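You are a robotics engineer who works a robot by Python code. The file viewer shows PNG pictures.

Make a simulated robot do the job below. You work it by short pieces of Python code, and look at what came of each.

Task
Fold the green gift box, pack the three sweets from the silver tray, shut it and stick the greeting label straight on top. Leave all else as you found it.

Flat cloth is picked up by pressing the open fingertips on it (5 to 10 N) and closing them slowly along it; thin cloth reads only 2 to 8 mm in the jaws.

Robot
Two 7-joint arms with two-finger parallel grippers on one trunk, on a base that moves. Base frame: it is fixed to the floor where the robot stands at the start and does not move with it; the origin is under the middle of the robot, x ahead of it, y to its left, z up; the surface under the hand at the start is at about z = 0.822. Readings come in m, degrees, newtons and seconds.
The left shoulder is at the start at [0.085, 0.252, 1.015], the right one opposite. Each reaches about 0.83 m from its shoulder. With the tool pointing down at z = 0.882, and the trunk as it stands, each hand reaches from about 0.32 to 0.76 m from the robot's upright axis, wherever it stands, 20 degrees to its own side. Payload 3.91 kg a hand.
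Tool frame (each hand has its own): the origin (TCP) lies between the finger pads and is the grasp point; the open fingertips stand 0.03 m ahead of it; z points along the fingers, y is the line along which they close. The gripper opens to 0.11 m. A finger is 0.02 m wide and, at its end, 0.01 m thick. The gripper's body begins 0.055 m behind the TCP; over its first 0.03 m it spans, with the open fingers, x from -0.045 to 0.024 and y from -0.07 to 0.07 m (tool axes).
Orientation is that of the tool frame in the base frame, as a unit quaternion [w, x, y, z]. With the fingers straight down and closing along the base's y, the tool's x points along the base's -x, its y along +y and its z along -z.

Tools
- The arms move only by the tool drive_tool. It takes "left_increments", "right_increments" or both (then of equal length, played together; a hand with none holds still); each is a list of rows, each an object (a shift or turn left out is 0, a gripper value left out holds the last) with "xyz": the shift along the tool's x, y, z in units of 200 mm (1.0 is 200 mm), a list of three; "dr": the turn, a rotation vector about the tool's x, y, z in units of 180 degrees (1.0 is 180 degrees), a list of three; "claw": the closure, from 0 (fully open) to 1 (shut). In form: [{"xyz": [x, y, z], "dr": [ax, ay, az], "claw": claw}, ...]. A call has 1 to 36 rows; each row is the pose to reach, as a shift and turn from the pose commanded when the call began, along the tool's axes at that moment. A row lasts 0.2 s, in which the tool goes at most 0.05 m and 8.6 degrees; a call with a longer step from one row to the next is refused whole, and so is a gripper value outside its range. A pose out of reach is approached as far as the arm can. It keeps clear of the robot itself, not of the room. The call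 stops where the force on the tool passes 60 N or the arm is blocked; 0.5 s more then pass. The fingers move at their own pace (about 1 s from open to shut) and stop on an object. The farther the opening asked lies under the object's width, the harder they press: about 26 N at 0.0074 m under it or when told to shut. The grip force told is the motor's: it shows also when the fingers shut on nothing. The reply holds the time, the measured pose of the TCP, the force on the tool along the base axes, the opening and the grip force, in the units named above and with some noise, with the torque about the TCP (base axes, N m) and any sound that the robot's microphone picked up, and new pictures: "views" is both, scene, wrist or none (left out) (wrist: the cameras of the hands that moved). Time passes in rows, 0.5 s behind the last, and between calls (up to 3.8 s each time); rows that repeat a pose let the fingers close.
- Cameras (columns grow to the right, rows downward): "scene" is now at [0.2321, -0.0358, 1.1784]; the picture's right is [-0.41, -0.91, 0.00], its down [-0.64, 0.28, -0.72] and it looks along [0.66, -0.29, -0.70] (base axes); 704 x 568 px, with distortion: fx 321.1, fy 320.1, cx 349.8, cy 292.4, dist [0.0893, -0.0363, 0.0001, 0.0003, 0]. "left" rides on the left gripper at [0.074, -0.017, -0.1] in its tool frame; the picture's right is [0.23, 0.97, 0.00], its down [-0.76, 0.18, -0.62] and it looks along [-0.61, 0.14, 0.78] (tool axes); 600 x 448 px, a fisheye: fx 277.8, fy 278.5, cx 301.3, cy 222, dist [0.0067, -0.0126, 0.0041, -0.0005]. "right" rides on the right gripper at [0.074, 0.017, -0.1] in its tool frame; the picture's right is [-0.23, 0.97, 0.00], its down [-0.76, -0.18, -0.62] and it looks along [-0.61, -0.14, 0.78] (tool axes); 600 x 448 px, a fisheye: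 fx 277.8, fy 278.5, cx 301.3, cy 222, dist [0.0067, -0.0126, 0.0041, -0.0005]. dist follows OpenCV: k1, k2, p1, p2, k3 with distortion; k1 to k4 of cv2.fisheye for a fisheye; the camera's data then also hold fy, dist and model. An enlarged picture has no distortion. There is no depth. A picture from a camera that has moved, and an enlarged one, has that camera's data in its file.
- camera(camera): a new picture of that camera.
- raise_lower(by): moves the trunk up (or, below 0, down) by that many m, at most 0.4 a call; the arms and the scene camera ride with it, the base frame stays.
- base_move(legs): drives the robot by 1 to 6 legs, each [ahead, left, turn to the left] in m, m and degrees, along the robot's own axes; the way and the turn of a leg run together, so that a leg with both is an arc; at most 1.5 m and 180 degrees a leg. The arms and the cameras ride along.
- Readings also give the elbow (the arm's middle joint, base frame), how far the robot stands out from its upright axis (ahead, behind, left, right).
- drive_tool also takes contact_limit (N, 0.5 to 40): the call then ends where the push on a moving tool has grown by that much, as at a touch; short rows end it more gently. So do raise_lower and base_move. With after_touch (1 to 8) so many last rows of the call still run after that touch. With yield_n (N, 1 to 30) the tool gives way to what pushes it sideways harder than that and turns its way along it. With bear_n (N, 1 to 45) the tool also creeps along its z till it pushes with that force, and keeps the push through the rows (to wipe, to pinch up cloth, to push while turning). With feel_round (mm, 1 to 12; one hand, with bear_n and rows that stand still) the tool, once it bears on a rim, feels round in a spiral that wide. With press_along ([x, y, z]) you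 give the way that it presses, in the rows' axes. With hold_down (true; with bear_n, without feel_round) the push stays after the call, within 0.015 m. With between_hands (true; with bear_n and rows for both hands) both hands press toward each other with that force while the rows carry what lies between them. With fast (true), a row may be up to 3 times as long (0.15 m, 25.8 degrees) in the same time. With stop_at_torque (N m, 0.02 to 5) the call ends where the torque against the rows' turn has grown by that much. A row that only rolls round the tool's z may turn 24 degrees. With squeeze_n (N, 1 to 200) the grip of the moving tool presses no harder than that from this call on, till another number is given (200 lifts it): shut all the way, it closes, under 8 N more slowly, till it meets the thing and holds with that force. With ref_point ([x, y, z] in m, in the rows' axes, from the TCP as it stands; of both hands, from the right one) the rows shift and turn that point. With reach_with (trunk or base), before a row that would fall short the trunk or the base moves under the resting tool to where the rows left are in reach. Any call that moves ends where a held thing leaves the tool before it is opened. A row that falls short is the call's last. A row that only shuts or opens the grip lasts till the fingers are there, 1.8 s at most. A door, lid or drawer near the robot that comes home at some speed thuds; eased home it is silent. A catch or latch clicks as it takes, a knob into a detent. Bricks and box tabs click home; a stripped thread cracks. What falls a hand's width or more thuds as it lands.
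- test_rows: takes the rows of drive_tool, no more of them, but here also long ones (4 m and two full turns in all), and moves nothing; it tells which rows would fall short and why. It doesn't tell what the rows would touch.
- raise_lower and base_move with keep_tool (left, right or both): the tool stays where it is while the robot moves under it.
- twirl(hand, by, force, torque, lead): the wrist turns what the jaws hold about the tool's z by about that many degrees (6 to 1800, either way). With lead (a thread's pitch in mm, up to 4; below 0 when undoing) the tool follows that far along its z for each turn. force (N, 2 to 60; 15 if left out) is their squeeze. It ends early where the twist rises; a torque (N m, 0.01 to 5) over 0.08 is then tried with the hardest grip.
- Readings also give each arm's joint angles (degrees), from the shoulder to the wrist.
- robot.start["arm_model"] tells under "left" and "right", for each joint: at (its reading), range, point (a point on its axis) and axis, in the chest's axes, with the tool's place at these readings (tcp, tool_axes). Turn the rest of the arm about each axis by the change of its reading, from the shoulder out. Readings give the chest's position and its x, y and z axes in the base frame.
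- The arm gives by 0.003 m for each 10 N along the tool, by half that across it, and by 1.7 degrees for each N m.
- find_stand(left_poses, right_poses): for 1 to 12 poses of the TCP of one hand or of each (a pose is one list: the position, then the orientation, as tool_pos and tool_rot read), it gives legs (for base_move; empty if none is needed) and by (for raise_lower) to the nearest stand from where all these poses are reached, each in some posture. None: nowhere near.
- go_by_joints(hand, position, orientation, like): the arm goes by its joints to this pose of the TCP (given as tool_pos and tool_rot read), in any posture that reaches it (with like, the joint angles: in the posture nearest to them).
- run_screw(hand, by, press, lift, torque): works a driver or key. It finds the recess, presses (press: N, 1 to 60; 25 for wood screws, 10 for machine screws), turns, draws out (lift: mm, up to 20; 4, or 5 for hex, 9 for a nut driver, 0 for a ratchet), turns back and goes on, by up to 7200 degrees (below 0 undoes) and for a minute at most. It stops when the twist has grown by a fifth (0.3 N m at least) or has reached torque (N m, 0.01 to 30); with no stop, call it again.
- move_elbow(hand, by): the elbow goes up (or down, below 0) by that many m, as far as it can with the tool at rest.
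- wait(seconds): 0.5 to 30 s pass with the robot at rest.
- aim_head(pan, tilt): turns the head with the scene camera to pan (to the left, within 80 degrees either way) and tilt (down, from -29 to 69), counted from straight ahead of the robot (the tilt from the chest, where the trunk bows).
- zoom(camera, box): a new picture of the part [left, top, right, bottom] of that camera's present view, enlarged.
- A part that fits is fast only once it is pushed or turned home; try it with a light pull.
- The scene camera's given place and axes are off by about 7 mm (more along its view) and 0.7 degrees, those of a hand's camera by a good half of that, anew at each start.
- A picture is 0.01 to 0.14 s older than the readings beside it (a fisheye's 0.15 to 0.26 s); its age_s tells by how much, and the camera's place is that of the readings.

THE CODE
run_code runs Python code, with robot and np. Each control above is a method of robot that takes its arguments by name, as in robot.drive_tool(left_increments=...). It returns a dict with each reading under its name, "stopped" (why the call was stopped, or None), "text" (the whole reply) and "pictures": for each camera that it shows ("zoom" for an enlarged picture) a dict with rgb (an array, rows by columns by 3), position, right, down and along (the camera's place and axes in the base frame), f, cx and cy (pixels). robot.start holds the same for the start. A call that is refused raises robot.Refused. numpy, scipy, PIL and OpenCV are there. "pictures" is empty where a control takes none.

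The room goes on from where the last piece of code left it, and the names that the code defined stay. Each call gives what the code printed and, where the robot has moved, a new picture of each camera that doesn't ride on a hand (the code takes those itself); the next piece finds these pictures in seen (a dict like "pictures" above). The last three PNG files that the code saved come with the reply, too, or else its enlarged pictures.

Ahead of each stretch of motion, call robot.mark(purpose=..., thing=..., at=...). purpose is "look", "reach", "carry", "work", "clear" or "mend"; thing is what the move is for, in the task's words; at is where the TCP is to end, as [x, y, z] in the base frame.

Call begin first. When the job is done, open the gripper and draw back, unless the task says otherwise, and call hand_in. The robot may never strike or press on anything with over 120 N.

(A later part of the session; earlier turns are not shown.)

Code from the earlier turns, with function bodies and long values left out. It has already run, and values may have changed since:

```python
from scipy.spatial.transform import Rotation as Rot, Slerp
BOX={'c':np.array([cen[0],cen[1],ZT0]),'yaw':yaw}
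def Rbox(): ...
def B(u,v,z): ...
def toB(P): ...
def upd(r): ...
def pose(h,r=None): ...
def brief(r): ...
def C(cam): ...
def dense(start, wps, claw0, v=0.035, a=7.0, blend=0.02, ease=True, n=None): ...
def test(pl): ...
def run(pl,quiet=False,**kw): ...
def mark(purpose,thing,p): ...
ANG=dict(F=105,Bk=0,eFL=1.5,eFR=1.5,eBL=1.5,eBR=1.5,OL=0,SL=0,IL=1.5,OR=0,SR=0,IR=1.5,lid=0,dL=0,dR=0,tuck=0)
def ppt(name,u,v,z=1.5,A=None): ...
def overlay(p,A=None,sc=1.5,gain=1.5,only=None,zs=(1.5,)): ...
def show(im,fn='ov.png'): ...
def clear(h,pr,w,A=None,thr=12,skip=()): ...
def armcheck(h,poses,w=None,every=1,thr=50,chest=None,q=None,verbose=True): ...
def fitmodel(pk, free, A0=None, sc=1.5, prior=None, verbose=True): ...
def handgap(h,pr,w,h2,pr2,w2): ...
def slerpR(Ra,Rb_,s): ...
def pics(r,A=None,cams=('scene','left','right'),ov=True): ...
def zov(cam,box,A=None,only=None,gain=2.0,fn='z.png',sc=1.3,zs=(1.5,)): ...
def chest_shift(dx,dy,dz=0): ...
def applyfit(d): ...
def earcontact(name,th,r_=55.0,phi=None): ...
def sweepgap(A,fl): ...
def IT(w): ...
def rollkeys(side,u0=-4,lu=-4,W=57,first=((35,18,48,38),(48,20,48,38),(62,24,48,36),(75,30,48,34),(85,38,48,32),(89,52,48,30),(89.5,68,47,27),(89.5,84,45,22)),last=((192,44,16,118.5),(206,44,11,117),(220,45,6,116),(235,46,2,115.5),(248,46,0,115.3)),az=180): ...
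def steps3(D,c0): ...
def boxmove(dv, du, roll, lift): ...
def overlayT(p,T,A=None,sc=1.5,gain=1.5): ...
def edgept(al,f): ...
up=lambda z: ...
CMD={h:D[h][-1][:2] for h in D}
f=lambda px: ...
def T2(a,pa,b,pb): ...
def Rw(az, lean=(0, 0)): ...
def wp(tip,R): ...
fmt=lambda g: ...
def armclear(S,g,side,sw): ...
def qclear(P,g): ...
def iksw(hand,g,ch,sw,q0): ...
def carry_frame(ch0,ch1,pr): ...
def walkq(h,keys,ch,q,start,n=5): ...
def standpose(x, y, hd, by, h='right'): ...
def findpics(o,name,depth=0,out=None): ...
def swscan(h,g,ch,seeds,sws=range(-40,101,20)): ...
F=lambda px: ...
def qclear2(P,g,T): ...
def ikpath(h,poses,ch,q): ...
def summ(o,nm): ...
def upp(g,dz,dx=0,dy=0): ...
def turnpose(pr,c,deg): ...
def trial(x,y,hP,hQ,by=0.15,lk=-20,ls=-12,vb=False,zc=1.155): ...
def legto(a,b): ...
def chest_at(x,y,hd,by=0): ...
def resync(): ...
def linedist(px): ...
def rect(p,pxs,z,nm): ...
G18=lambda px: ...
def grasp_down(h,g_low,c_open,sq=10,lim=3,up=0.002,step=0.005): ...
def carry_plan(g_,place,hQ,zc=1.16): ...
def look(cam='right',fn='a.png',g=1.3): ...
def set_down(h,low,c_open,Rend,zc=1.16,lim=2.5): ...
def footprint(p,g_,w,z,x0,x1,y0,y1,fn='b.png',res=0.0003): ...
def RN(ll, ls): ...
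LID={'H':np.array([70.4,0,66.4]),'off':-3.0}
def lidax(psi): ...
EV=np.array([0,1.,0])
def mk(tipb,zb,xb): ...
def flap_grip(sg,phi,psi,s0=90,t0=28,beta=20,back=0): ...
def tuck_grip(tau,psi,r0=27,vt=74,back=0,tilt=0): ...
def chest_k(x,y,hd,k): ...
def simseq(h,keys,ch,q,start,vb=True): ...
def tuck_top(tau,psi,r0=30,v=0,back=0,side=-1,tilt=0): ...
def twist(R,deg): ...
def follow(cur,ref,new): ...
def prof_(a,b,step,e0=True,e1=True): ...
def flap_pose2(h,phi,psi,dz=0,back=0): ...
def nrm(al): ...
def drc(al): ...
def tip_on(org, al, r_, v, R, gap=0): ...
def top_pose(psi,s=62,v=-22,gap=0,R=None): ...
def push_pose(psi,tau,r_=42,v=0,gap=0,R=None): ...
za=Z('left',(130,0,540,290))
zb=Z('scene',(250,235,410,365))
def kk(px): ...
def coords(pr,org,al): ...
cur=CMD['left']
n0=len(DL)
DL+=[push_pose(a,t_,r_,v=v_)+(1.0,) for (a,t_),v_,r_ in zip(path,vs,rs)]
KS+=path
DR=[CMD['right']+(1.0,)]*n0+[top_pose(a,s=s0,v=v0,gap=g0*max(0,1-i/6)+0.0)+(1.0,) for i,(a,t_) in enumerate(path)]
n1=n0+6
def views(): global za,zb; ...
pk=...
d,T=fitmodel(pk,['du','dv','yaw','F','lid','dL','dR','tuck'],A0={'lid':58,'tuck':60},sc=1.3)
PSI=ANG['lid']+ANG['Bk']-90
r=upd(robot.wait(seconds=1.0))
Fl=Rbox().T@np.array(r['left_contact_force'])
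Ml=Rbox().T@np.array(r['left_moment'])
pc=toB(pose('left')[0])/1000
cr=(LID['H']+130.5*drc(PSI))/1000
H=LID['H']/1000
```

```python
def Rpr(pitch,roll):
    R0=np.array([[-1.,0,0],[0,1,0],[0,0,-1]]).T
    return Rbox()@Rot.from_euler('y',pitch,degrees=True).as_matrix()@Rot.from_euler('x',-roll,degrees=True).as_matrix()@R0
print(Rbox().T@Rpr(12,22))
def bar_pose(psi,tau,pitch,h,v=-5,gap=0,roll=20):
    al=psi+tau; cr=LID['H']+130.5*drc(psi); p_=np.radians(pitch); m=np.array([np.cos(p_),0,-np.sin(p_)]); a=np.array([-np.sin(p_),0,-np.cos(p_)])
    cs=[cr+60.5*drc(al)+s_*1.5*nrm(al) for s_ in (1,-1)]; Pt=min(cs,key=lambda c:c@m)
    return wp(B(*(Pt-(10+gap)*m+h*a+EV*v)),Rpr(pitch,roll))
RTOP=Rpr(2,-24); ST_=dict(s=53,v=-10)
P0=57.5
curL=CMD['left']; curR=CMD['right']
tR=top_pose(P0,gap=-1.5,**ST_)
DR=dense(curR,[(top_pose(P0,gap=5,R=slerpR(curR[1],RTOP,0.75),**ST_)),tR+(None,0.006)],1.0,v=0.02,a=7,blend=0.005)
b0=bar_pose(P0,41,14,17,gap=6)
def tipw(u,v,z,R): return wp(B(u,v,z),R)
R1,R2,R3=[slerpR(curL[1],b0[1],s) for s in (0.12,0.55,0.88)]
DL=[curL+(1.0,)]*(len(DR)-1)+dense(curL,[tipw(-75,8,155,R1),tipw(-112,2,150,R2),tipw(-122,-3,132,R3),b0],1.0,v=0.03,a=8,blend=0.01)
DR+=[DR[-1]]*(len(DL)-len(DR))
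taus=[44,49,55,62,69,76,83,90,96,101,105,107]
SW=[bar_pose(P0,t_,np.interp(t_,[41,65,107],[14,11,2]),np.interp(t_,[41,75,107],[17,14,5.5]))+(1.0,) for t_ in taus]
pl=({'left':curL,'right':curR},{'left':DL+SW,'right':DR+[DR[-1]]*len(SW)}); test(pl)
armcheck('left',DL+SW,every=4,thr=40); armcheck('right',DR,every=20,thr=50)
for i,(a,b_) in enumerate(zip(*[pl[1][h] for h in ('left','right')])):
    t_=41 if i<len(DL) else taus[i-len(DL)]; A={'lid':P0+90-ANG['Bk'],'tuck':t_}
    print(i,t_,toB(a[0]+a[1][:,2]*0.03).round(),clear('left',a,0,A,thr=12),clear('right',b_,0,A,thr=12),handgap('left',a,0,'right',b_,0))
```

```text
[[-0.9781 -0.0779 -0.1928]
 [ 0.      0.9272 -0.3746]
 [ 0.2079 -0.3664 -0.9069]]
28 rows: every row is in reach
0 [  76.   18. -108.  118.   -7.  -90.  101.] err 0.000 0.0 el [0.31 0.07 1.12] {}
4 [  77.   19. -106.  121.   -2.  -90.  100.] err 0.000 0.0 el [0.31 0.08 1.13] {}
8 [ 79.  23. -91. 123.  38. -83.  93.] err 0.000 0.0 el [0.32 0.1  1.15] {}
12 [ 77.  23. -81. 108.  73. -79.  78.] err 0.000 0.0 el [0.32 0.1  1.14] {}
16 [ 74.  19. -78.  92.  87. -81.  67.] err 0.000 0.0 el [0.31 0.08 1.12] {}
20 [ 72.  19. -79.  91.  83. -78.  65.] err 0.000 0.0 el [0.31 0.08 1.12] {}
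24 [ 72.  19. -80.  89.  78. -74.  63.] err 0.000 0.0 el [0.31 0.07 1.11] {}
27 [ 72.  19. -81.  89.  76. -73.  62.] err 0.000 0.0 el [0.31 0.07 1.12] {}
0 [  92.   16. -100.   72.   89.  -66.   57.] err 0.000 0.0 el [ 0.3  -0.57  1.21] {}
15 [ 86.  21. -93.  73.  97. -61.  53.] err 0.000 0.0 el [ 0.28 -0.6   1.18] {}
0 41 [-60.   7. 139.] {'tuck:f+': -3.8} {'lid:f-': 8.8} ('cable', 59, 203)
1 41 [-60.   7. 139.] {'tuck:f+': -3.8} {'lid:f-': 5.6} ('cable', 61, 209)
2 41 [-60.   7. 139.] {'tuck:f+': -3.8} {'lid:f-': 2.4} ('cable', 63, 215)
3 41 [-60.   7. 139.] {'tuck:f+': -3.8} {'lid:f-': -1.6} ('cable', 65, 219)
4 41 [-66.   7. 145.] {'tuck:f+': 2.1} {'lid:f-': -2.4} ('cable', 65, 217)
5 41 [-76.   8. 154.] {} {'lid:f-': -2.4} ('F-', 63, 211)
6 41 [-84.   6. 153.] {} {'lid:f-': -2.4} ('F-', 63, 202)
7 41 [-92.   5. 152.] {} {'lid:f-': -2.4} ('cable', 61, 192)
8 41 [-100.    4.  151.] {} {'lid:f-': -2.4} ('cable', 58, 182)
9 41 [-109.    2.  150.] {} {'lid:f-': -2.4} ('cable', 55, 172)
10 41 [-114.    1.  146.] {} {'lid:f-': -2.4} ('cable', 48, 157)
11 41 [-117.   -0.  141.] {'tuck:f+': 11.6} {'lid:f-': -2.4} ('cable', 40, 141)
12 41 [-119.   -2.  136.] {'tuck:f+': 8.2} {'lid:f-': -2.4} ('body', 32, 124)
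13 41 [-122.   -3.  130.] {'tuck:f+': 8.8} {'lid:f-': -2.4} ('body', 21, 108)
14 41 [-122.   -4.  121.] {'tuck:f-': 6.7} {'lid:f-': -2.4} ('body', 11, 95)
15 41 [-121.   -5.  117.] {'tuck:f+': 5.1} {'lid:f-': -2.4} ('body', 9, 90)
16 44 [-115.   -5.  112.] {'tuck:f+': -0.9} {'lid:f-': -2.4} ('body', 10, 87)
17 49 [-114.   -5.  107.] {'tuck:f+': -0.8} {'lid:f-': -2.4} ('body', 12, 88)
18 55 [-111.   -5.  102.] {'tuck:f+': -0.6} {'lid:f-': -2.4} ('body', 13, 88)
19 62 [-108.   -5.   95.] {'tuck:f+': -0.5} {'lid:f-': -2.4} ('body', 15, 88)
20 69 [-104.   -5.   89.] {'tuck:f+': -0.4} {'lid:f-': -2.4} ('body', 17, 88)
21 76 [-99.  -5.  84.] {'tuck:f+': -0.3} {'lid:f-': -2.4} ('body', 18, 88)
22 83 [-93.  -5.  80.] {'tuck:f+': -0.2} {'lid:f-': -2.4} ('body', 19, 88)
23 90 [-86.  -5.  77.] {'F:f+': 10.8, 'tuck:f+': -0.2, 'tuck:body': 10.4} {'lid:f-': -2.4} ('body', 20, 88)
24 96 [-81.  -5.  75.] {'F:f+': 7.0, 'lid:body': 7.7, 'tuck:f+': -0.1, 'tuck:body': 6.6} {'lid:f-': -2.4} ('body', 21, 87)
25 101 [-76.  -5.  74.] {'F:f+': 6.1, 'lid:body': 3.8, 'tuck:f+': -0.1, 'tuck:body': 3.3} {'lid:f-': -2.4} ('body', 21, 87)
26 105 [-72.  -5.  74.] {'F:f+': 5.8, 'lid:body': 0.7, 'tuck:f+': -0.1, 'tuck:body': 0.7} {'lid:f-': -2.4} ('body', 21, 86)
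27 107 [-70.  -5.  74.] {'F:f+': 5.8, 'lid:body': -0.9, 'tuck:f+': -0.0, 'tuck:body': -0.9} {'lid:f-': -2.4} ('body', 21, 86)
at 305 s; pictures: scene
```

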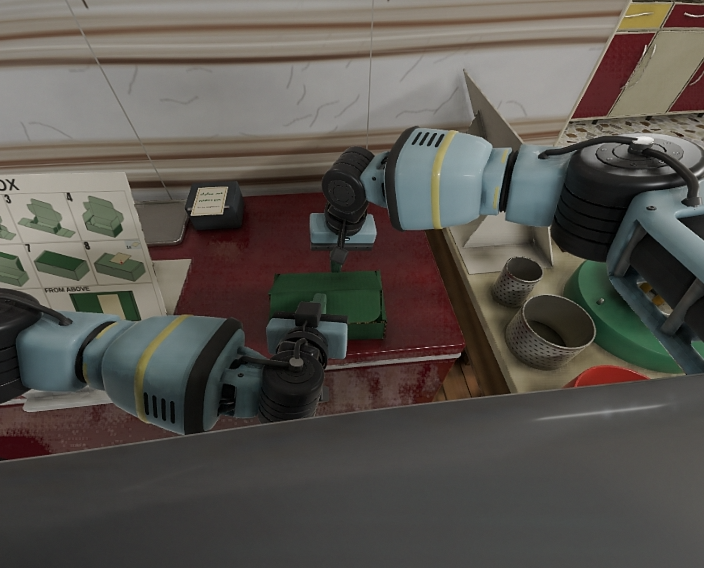

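```python
RTOP=Rpr(2,-22)@Rot.from_euler('z',-28,degrees=True).as_matrix(); print((Rbox().T@RTOP)[:,0])
tR=top_pose(P0,gap=-1.5,**ST_)
DR=dense(curR,[(top_pose(P0,gap=5,R=slerpR(curR[1],RTOP,0.85),**ST_)),tR+(None,0.006)],1.0,v=0.02,a=7.5,blend=0.005)
b0=bar_pose(P0,41,12,17,gap=6,v=0,roll=18)
R1,R2,R3=[slerpR(curL[1],b0[1],s) for s in (0.12,0.55,0.88)]
DL=[curL+(1.0,)]*(len(DR)-1)+dense(curL,[tipw(-75,8,155,R1),tipw(-112,4,151,R2),tipw(-123,1,133,R3),b0],1.0,v=0.03,a=8,blend=0.01)
DR+=[DR[-1]]*(len(DL)-len(DR))
def sweep_pose(ps,t_): return bar_pose(ps,t_,np.interp(t_,[41,65,107],[12,8,-7]),np.interp(t_,[41,75,107],[17,14,6]),v=np.interp(t_,[41,107],[0,-4]),roll=np.interp(t_,[41,65,107],[18,18,12]))
SW=[sweep_pose(P0,t_)+(1.0,) for t_ in taus]
pl=({'left':curL,'right':curR},{'left':DL+SW,'right':DR+[DR[-1]]*len(SW)}); test(pl)
for i,(a,b_) in enumerate(zip(*[pl[1][h] for h in ('left','right')])):
    t_=41 if i<len(DL) else taus[i-len(DL)]; A={'lid':P0+90-ANG['Bk'],'tuck':t_}
    print(i,t_,toB(a[0]+a[1][:,2]*0.03).round(),clear('left',a,0,A,thr=12),clear('right',b_,0,A,thr=12),handgap('left',a,0,'right',b_,0))
```

```text
[-0.8885 -0.4353 -0.1449]
29 rows: every row is in reach
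0 41 [-60.   7. 139.] {'tuck:f+': -3.8} {'lid:f-': 9.5} ('cable', 58, 201)
1 41 [-60.   7. 139.] {'tuck:f+': -3.8} {'lid:f-': 7.6} ('cable', 60, 205)
2 41 [-60.   7. 139.] {'tuck:f+': -3.8} {'lid:f-': 5.3} ('body', 65, 210)
3 41 [-60.   7. 139.] {'tuck:f+': -3.8} {'lid:f-': 2.8} ('f-', 65, 215)
4 41 [-60.   7. 139.] {'tuck:f+': -3.8} {'lid:f-': -0.9} ('f-', 62, 216)
5 41 [-66.   7. 145.] {'tuck:f+': 2.1} {'lid:f-': -2.4} ('f-', 60, 214)
6 41 [-76.   8. 154.] {} {'lid:f-': -2.4} ('f-', 63, 207)
7 41 [-84.   7. 153.] {} {'lid:f-': -2.4} ('f-', 70, 199)
8 41 [-92.   6. 152.] {} {'lid:f-': -2.4} ('body', 74, 190)
9 41 [-100.    5.  151.] {} {'lid:f-': -2.4} ('body', 74, 180)
10 41 [-109.    4.  151.] {} {'lid:f-': -2.4} ('body', 73, 169)
11 41 [-114.    3.  147.] {} {'lid:f-': -2.4} ('body', 68, 155)
12 41 [-117.    3.  142.] {} {'lid:f-': -2.4} ('body', 61, 138)
13 41 [-120.    2.  137.] {'tuck:f+': 9.8} {'lid:f-': -2.4} ('body', 55, 122)
14 41 [-123.    1.  131.] {'tuck:f+': 9.6} {'lid:f-': -2.4} ('body', 48, 106)
15 41 [-122.    0.  120.] {'tuck:f-': 7.0} {'lid:f-': -2.4} ('body', 42, 91)
16 41 [-121.    0.  116.] {'tuck:f+': 5.0} {'lid:f-': -2.4} ('body', 41, 86)
17 44 [-114.   -0.  112.] {'tuck:f+': -0.9} {'lid:f-': -2.4} ('body', 40, 83)
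18 49 [-113.   -0.  107.] {'tuck:f+': -0.8} {'lid:f-': -2.4} ('body', 40, 83)
19 55 [-111.   -1.  101.] {'tuck:f+': -0.7} {'lid:f-': -2.4} ('cable', 40, 83)
20 62 [-107.   -1.   95.] {'tuck:f+': -0.6} {'lid:f-': -2.4} ('cable', 39, 83)
21 69 [-103.   -2.   89.] {'tuck:f+': -0.5} {'lid:f-': -2.4} ('cable', 38, 83)
22 76 [-98.  -2.  83.] {'tuck:f+': -0.4} {'lid:f-': -2.4} ('cable', 36, 82)
23 83 [-92.  -3.  79.] {'tuck:f+': -0.3} {'lid:f-': -2.4} ('cable', 34, 81)
24 90 [-85.  -3.  76.] {'F:f+': 9.1, 'tuck:f+': -0.2} {'lid:f-': -2.4} ('cable', 31, 79)
25 96 [-80.  -3.  74.] {'F:f+': 5.8, 'tuck:f+': -0.2} {'lid:f-': -2.4} ('cable', 29, 78)
26 101 [-75.  -4.  73.] {'F:f+': 5.0, 'tuck:f+': -0.2} {'lid:f-': -2.4} ('cable', 27, 77)
27 105 [-71.  -4.  72.] {'F:f+': 4.6, 'tuck:f+': -0.1} {'lid:f-': -2.4} ('cable', 25, 77)
28 107 [-69.  -4.  72.] {'F:f+': 4.3, 'tuck:f+': -0.1} {'lid:f-': -2.4} ('cable', 24, 76)
at 305 s; pictures: scene
```

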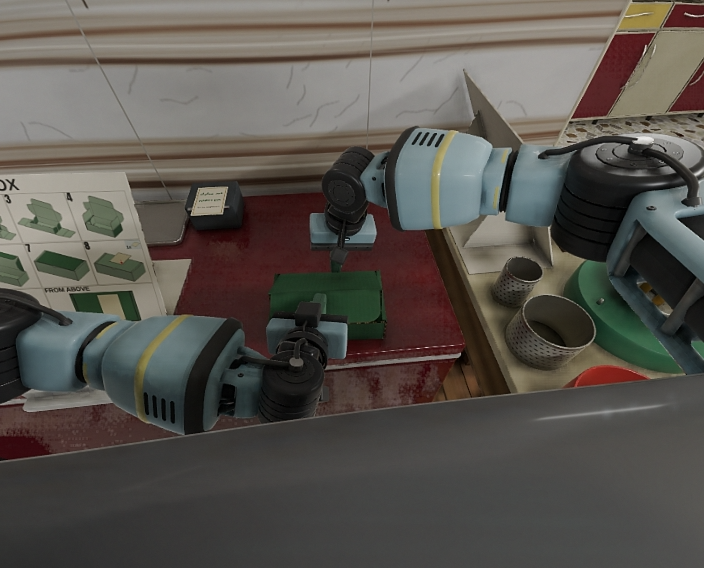

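```python
tR=top_pose(P0,gap=1.5,**ST_)
DR=dense(curR,[(top_pose(P0,gap=6,R=slerpR(curR[1],RTOP,0.85),**ST_)),tR+(None,0.006)],1.0,v=0.02,a=7.5,blend=0.005)
b0=bar_pose(P0,41,12,17,gap=9,v=0,roll=18)
DL=[curL+(1.0,)]*(len(DR)-1)+dense(curL,[tipw(-75,8,157,R1),tipw(-114,4,154,R2),tipw(-127,1,134,R3),b0],1.0,v=0.03,a=8,blend=0.01)
DR+=[DR[-1]]*(len(DL)-len(DR))
mark('mend','tuck flap of the lid',b0[0])
r=run(({'left':curL,'right':curR},{'left':DL,'right':DR})); CMD['left']=DL[-1][:2]; CMD['right']=DR[-1][:2]
print(toB(CMD['left'][0]).round(1),toB(CMD['right'][0]).round(1))
ANG['tuck']=41
PP=pics(r)
```

```text
t 308.3 stopped: None
left box [-116.7    8.8  142.9] F [ 0.5 -0.3 -0.5] M [-0.    0.01 -0.01] w 0.0 20.0 q [ 75.  21. -79.  96.  86. -82.  70.] el [0.31 0.08 1.13]
right box [ 28.  -22.3 128.5] F [ 1.5 -1.1  2.6] M [-0.    0.03 -0.04] w 0.0 20.7 q [ 87.  21. -93.  73.  96. -62.  26.] el [ 0.28 -0.6   1.18]
["left joints allow a turn about the tool's z of: [240.0, -100.0]", "right joints allow a turn about the tool's z of: [150.0, -190.0]"]
[-118.     9.3  144.4] [ 28.7 -21.2 129.2]
at 308 s; pictures: scene, scene.png, left.png, right.png
```

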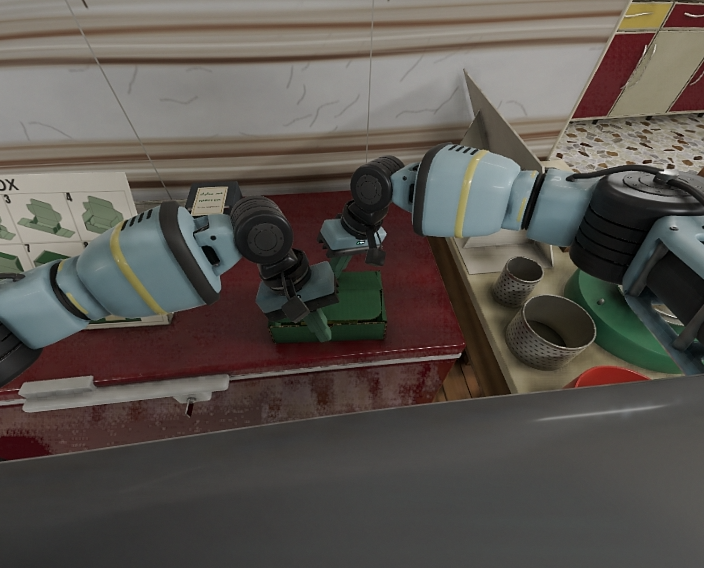

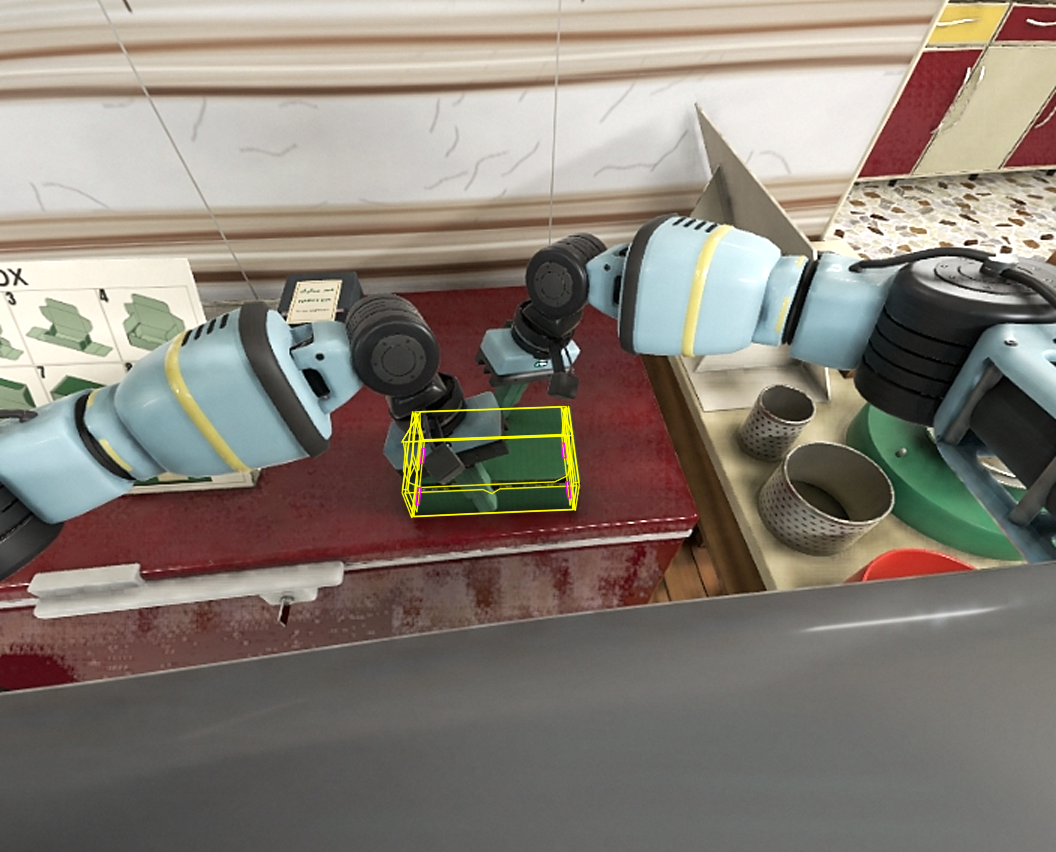

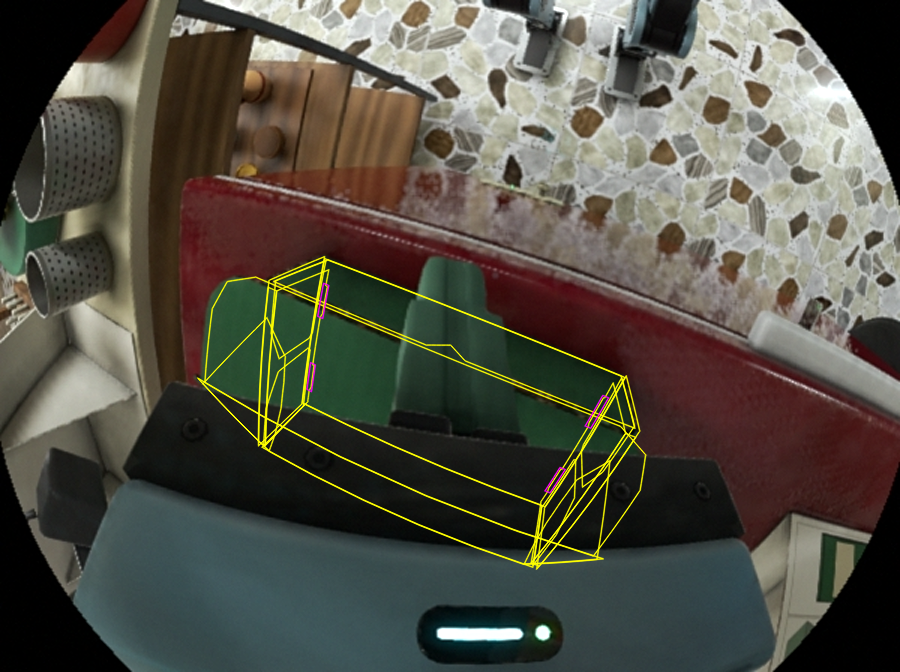

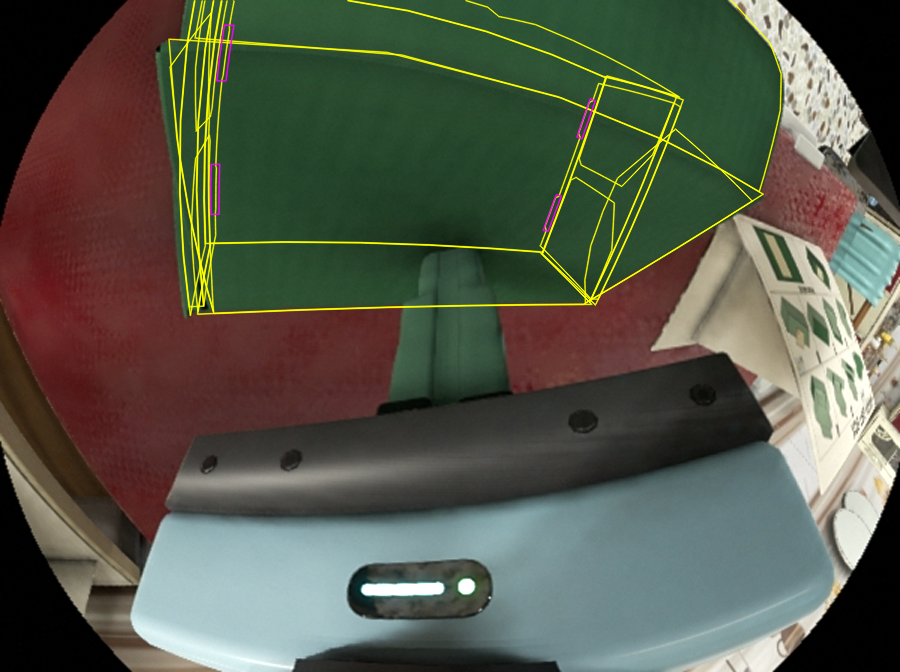

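```python
P0=57.2
taus=[42,46,51,56,61,66,71,76,81,85]
SW=[sweep_pose(P0,t_)+(1.0,) for t_ in taus]
mark('work','tuck flap of the lid',SW[-1][0])
r=run(({'left':CMD['left']},{'left':SW})); CMD['left']=SW[-1][:2]
print(toB(CMD['left'][0]).round(1),toB(CMD['right'][0]).round(1))
ANG['tuck']=85
za=zov('left',(110,100,470,360),only=('lid','tuck','F'),fn='a.png',gain=2.4)
zb=zov('scene',(250,235,410,365),only=('lid','dL','dR','tuck','F'),fn='b.png',gain=1.9)
pr_=C('right'); show(overlay(pr_,None,only=('lid','tuck','F')),'c.png')
```

```text
t 310.5 stopped: None
left box [-89.7   5.1 107.2] F [-4.4  1.4 -0.1] M [-0.02  0.05  0.03] w 0.0 20.4 q [ 74.  19. -84.  94.  73. -76.  69.] el [0.32 0.07 1.13]
right box [ 30.1 -23.4 130.2] F [ 3.9 -0.9  6.6] M [-0.02 -0.08 -0.04] w 0.0 20.1 q [ 87.  20. -93.  73.  96. -62.  26.] el [ 0.29 -0.6   1.19]
["left joints allow a turn about the tool's z of: [240.0, -130.0]"]
[-89.4   5.2 107.9] [ 28.7 -21.2 129.2]
at 311 s; pictures: scene, a.png, b.png, c.png
```

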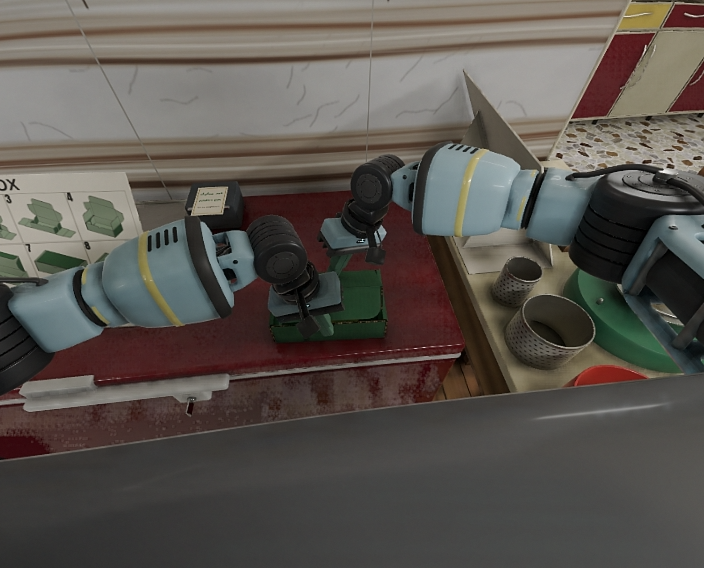

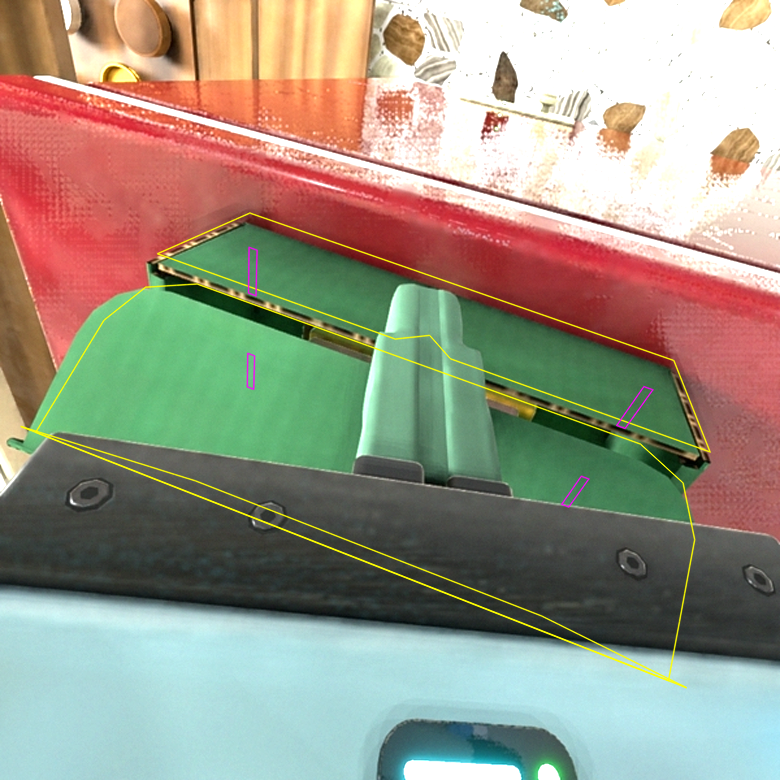

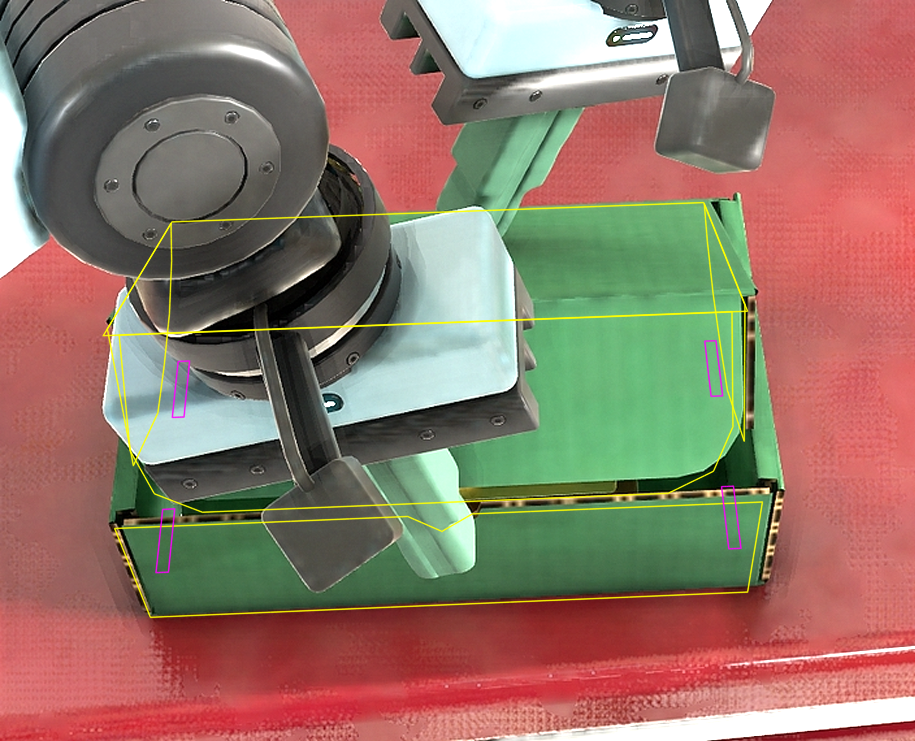

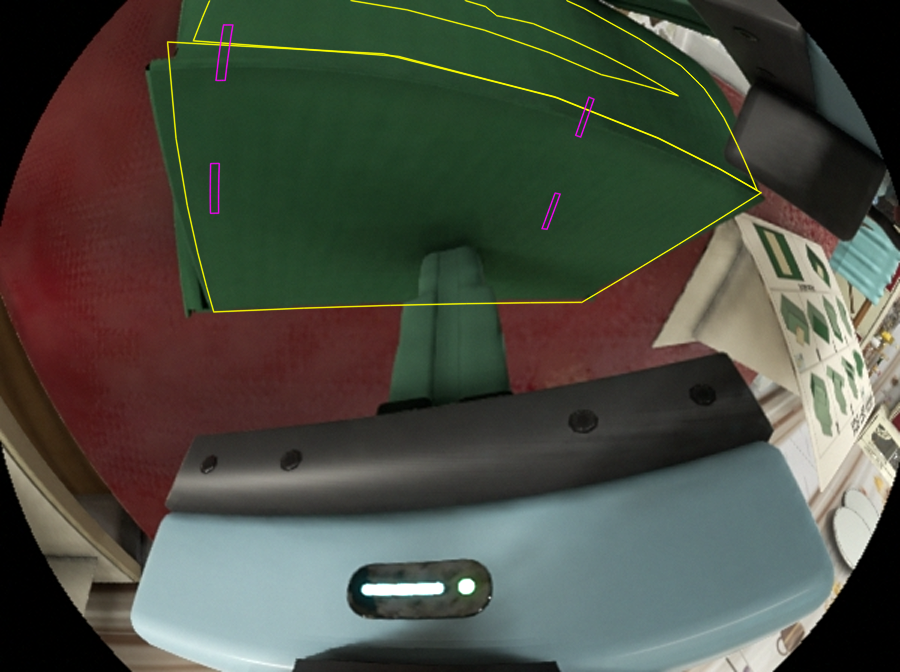

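```python
pk=[(za,'F',(-132,-110,1.5),(161,264)),(za,'F',(-132,110,1.5),(699,458)),(za,'OR',(-68.5,-113.3,1.5),(242,221)),(za,'lid',(262.5,-102.5,0),(9,440)),
    (zb,'F',(-132,-110,1.5),(771,490)),(zb,'F',(-132,110,1.5),(123,523)),(zb,'lid',(262.5,-102.5,0),(756,295)),(zb,'lid',(132,-102.5,0),(711,200))]
d,T=fitmodel(pk,['du','dv','yaw','lid','F'],sc=1.3)
d,T=fitmodel(pk,['du','dv','yaw','lid'],sc=1.3)
applyfit(d); LID['H']=ppt('lid',132,0); PSI=ANG['lid']+ANG['Bk']-90; print(PSI)
print('right on lid',np.round(coords(pose('right'),LID['H'],PSI),1),'cmd',np.round(coords(CMD['right'],LID['H'],PSI),1))
for t_ in (80,83,86): print(t_,toB(sweep_pose(PSI,t_)[0]).round(1))
print(toB(pose('left')[0]).round(1),toB(CMD['left'][0]).round(1))
show(overlay(za,None,sc=1.3,gain=2.4,only=('lid','tuck','F')),'a.png')
```

```text
{'du': 2.4, 'dv': -1.9, 'yaw': 0.2, 'lid': 57.4, 'F': 90.0} max res mm 5.3
{'du': 3.6, 'dv': -2.3, 'yaw': -0.1, 'lid': 57.6} max res mm 4.7
56.437952296075395
right on lid [55.4 -9.8  0.1] cmd [56.1 -7.6 -1.5]
80 [-92.5   5.8 112.4]
83 [-90.5   5.4 110.8]
86 [-88.4   5.  109.4]
[-93.3   7.3 107.2] [-93.    7.3 107.9]
at 311 s; pictures: a.png
```

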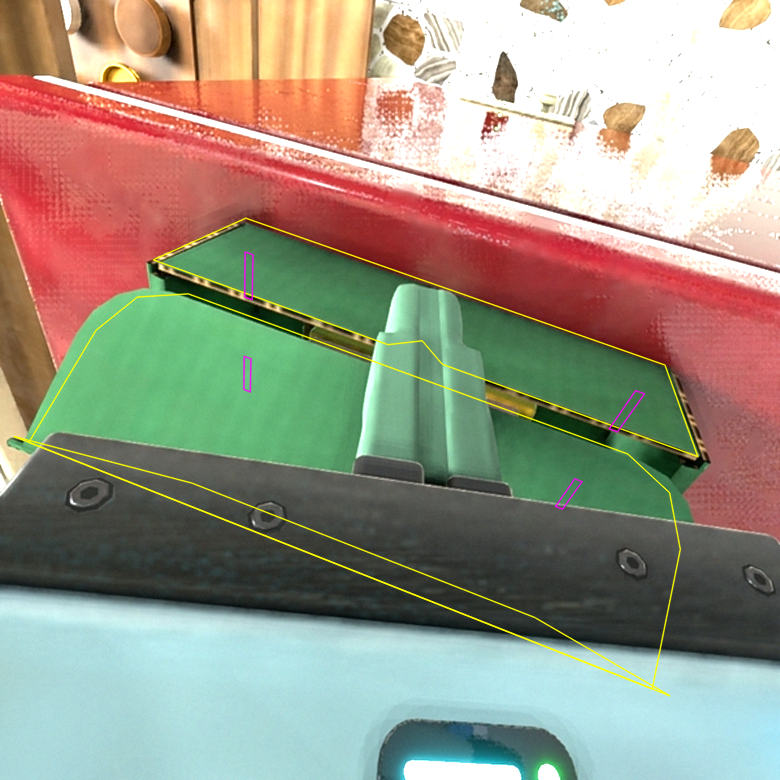

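```python
P0=57.4
taus=[84,89,94,99,103,106,107.5]
SW=[sweep_pose(P0,t_)+(1.0,) for t_ in taus]
print([toB(a[0]+a[1][:,2]*0.03).round(1) for a in SW])
mark('work','tuck flap of the lid',SW[-1][0])
r=run(({'left':CMD['left']},{'left':SW})); CMD['left']=SW[-1][:2]
print(toB(CMD['left'][0]).round(1),toB(CMD['right'][0]).round(1))
ANG['tuck']=106
za=zov('left',(110,100,470,360),only=('lid','tuck','F'),fn='a.png',gain=2.4)
zb=zov('scene',(250,235,410,365),only=('lid','tuck','F'),fn='b.png',gain=1.9)
pr_=C('right'); show(overlay(pr_,None,only=('lid','tuck','F')),'c.png')
```

```text
[array([-90.8,  -2.6,  78.9]), array([-86.3,  -2.9,  76.6]), array([-81.5,  -3.2,  74.7]), array([-76.6,  -3.5,  73.3]), array([-72.6,  -3.8,  72.4]), array([-69.6,  -3.9,  71.9]), array([-68.1,  -4. ,  71.6])]
t 312.4 stopped: None
left box [-71.4   3.3  99.5] F [-3.9  3.1 -2.9] M [0.02 0.08 0.04] w 0.0 20.8 q [ 75.  17. -86.  93.  65. -74.  71.] el [0.32 0.06 1.13]
right box [ 26.9 -20.1 133.5] F [ 6.  -1.7  8. ] M [-0.04 -0.08 -0.01] w 0.0 20.5 q [ 87.  21. -93.  73.  96. -62.  26.] el [ 0.28 -0.6   1.19]
["left joints allow a turn about the tool's z of: [250.0, -140.0]"]
[-71.6   2.2 100.7] [ 25.1 -18.9 129.2]
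at 312 s; pictures: scene, a.png, b.png, c.png
```

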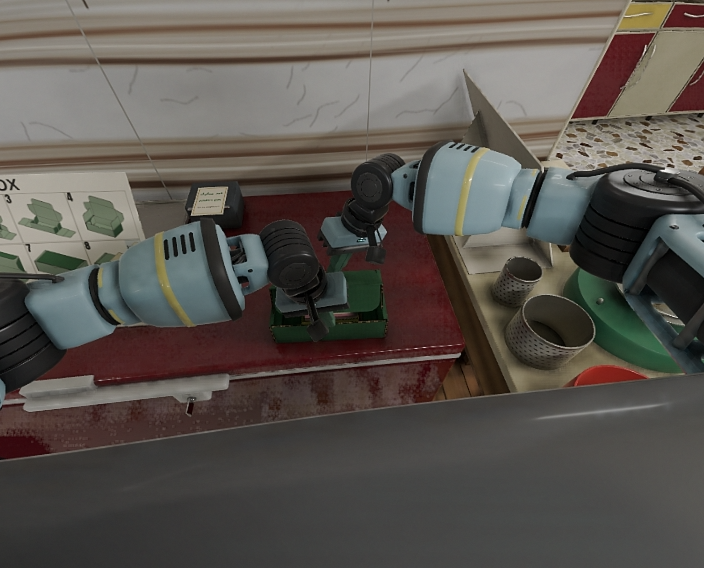

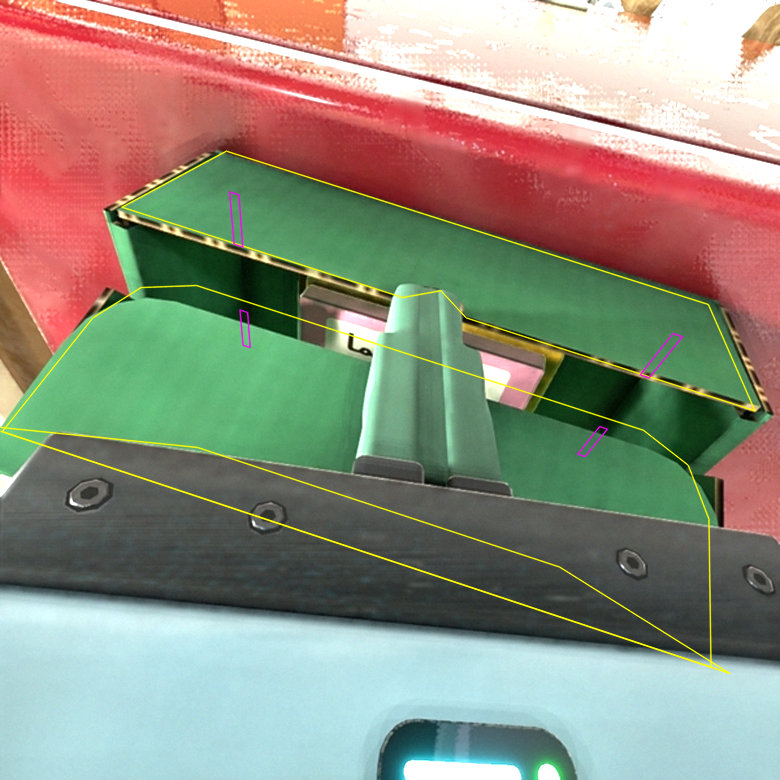

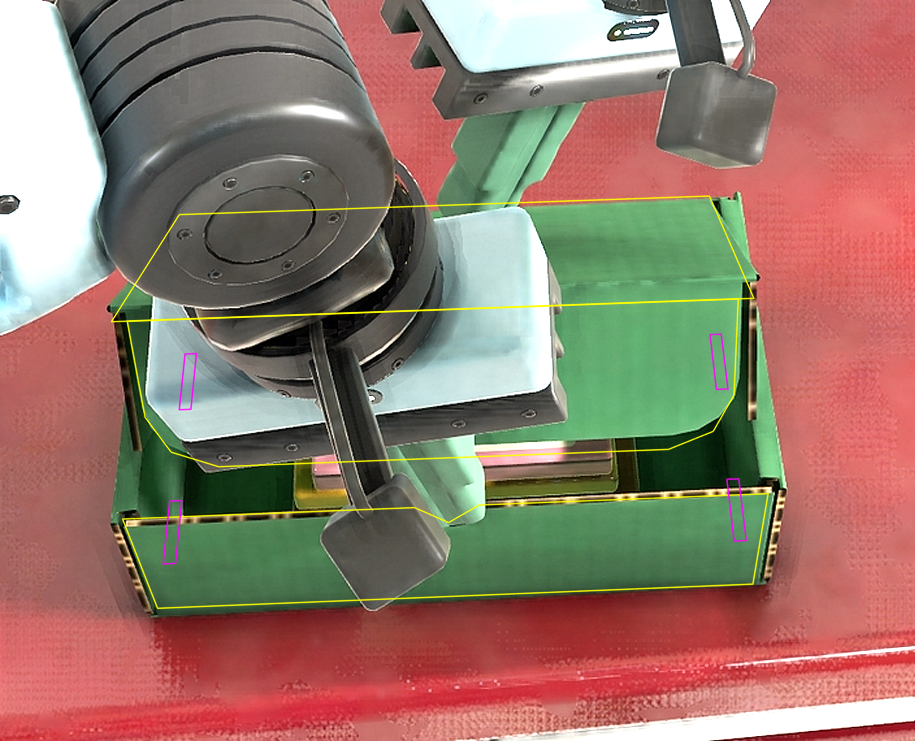

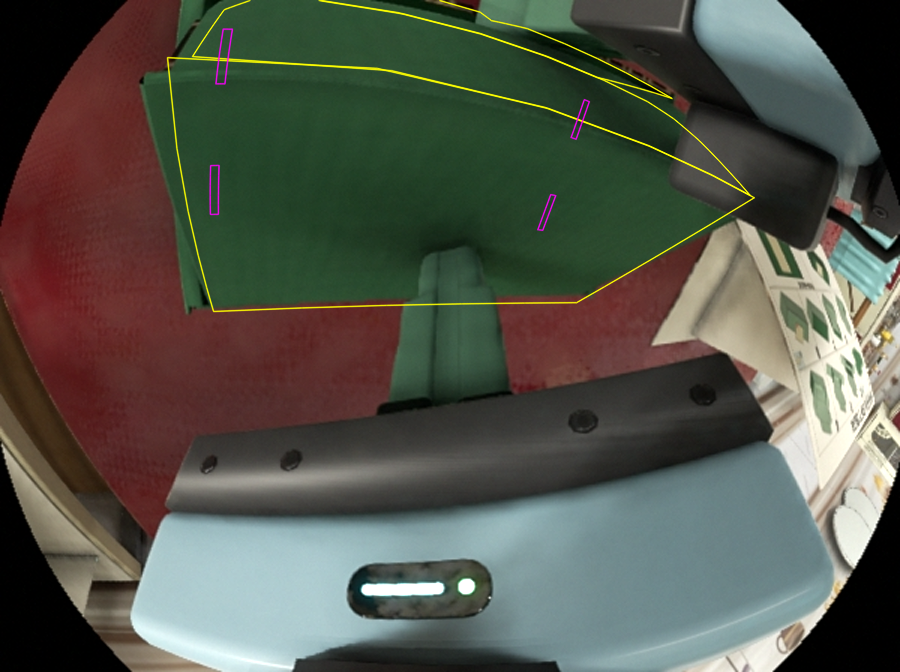

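```python
s1,v1,g1_=coords(CMD['right'],LID['H'],PSI)
angs=prof_(PSI,75,2.6)
DR=[top_pose(a,s=s1,v=v1,gap=g1_)+(1.0,) for a in angs]
print([handgap('left',CMD['left'],0,'right',b_,0) for b_ in DR][-1], toB(DR[-1][0]))
mark('work','lid of the gift box',DR[-1][0])
r=run(({'right':CMD['right']},{'right':DR})); CMD['right']=DR[-1][:2]
ANG['lid']=70+90-ANG['Bk']; ANG['tuck']=103
za=zov('left',(110,100,470,360),only=('lid','tuck','F'),fn='a.png',gain=2.4)
zb=zov('scene',(250,235,410,365),only=('lid','tuck','F'),fn='b.png',gain=1.9)
```

```text
('cable', 11, 66) [ 16.0853 -18.8788 112.5793]
t 314.3 stopped: None
left box [-72.8   1.8  99.7] F [-4.1 -0.2 -2.1] M [-0.    0.09  0.  ] w 0.0 19.9 q [ 75.  17. -86.  93.  65. -74.  71.] el [0.32 0.06 1.13]
right box [ 18.  -19.8 116.3] F [ 2.  -1.9  9.9] M [-0.05 -0.03  0.04] w 0.0 20.0 q [ 86.  21. -95.  74.  95. -60.  27.] el [ 0.28 -0.6   1.18]
["right joints allow a turn about the tool's z of: [170.0, -190.0]"]
at 314 s; pictures: scene, a.png, b.png
```

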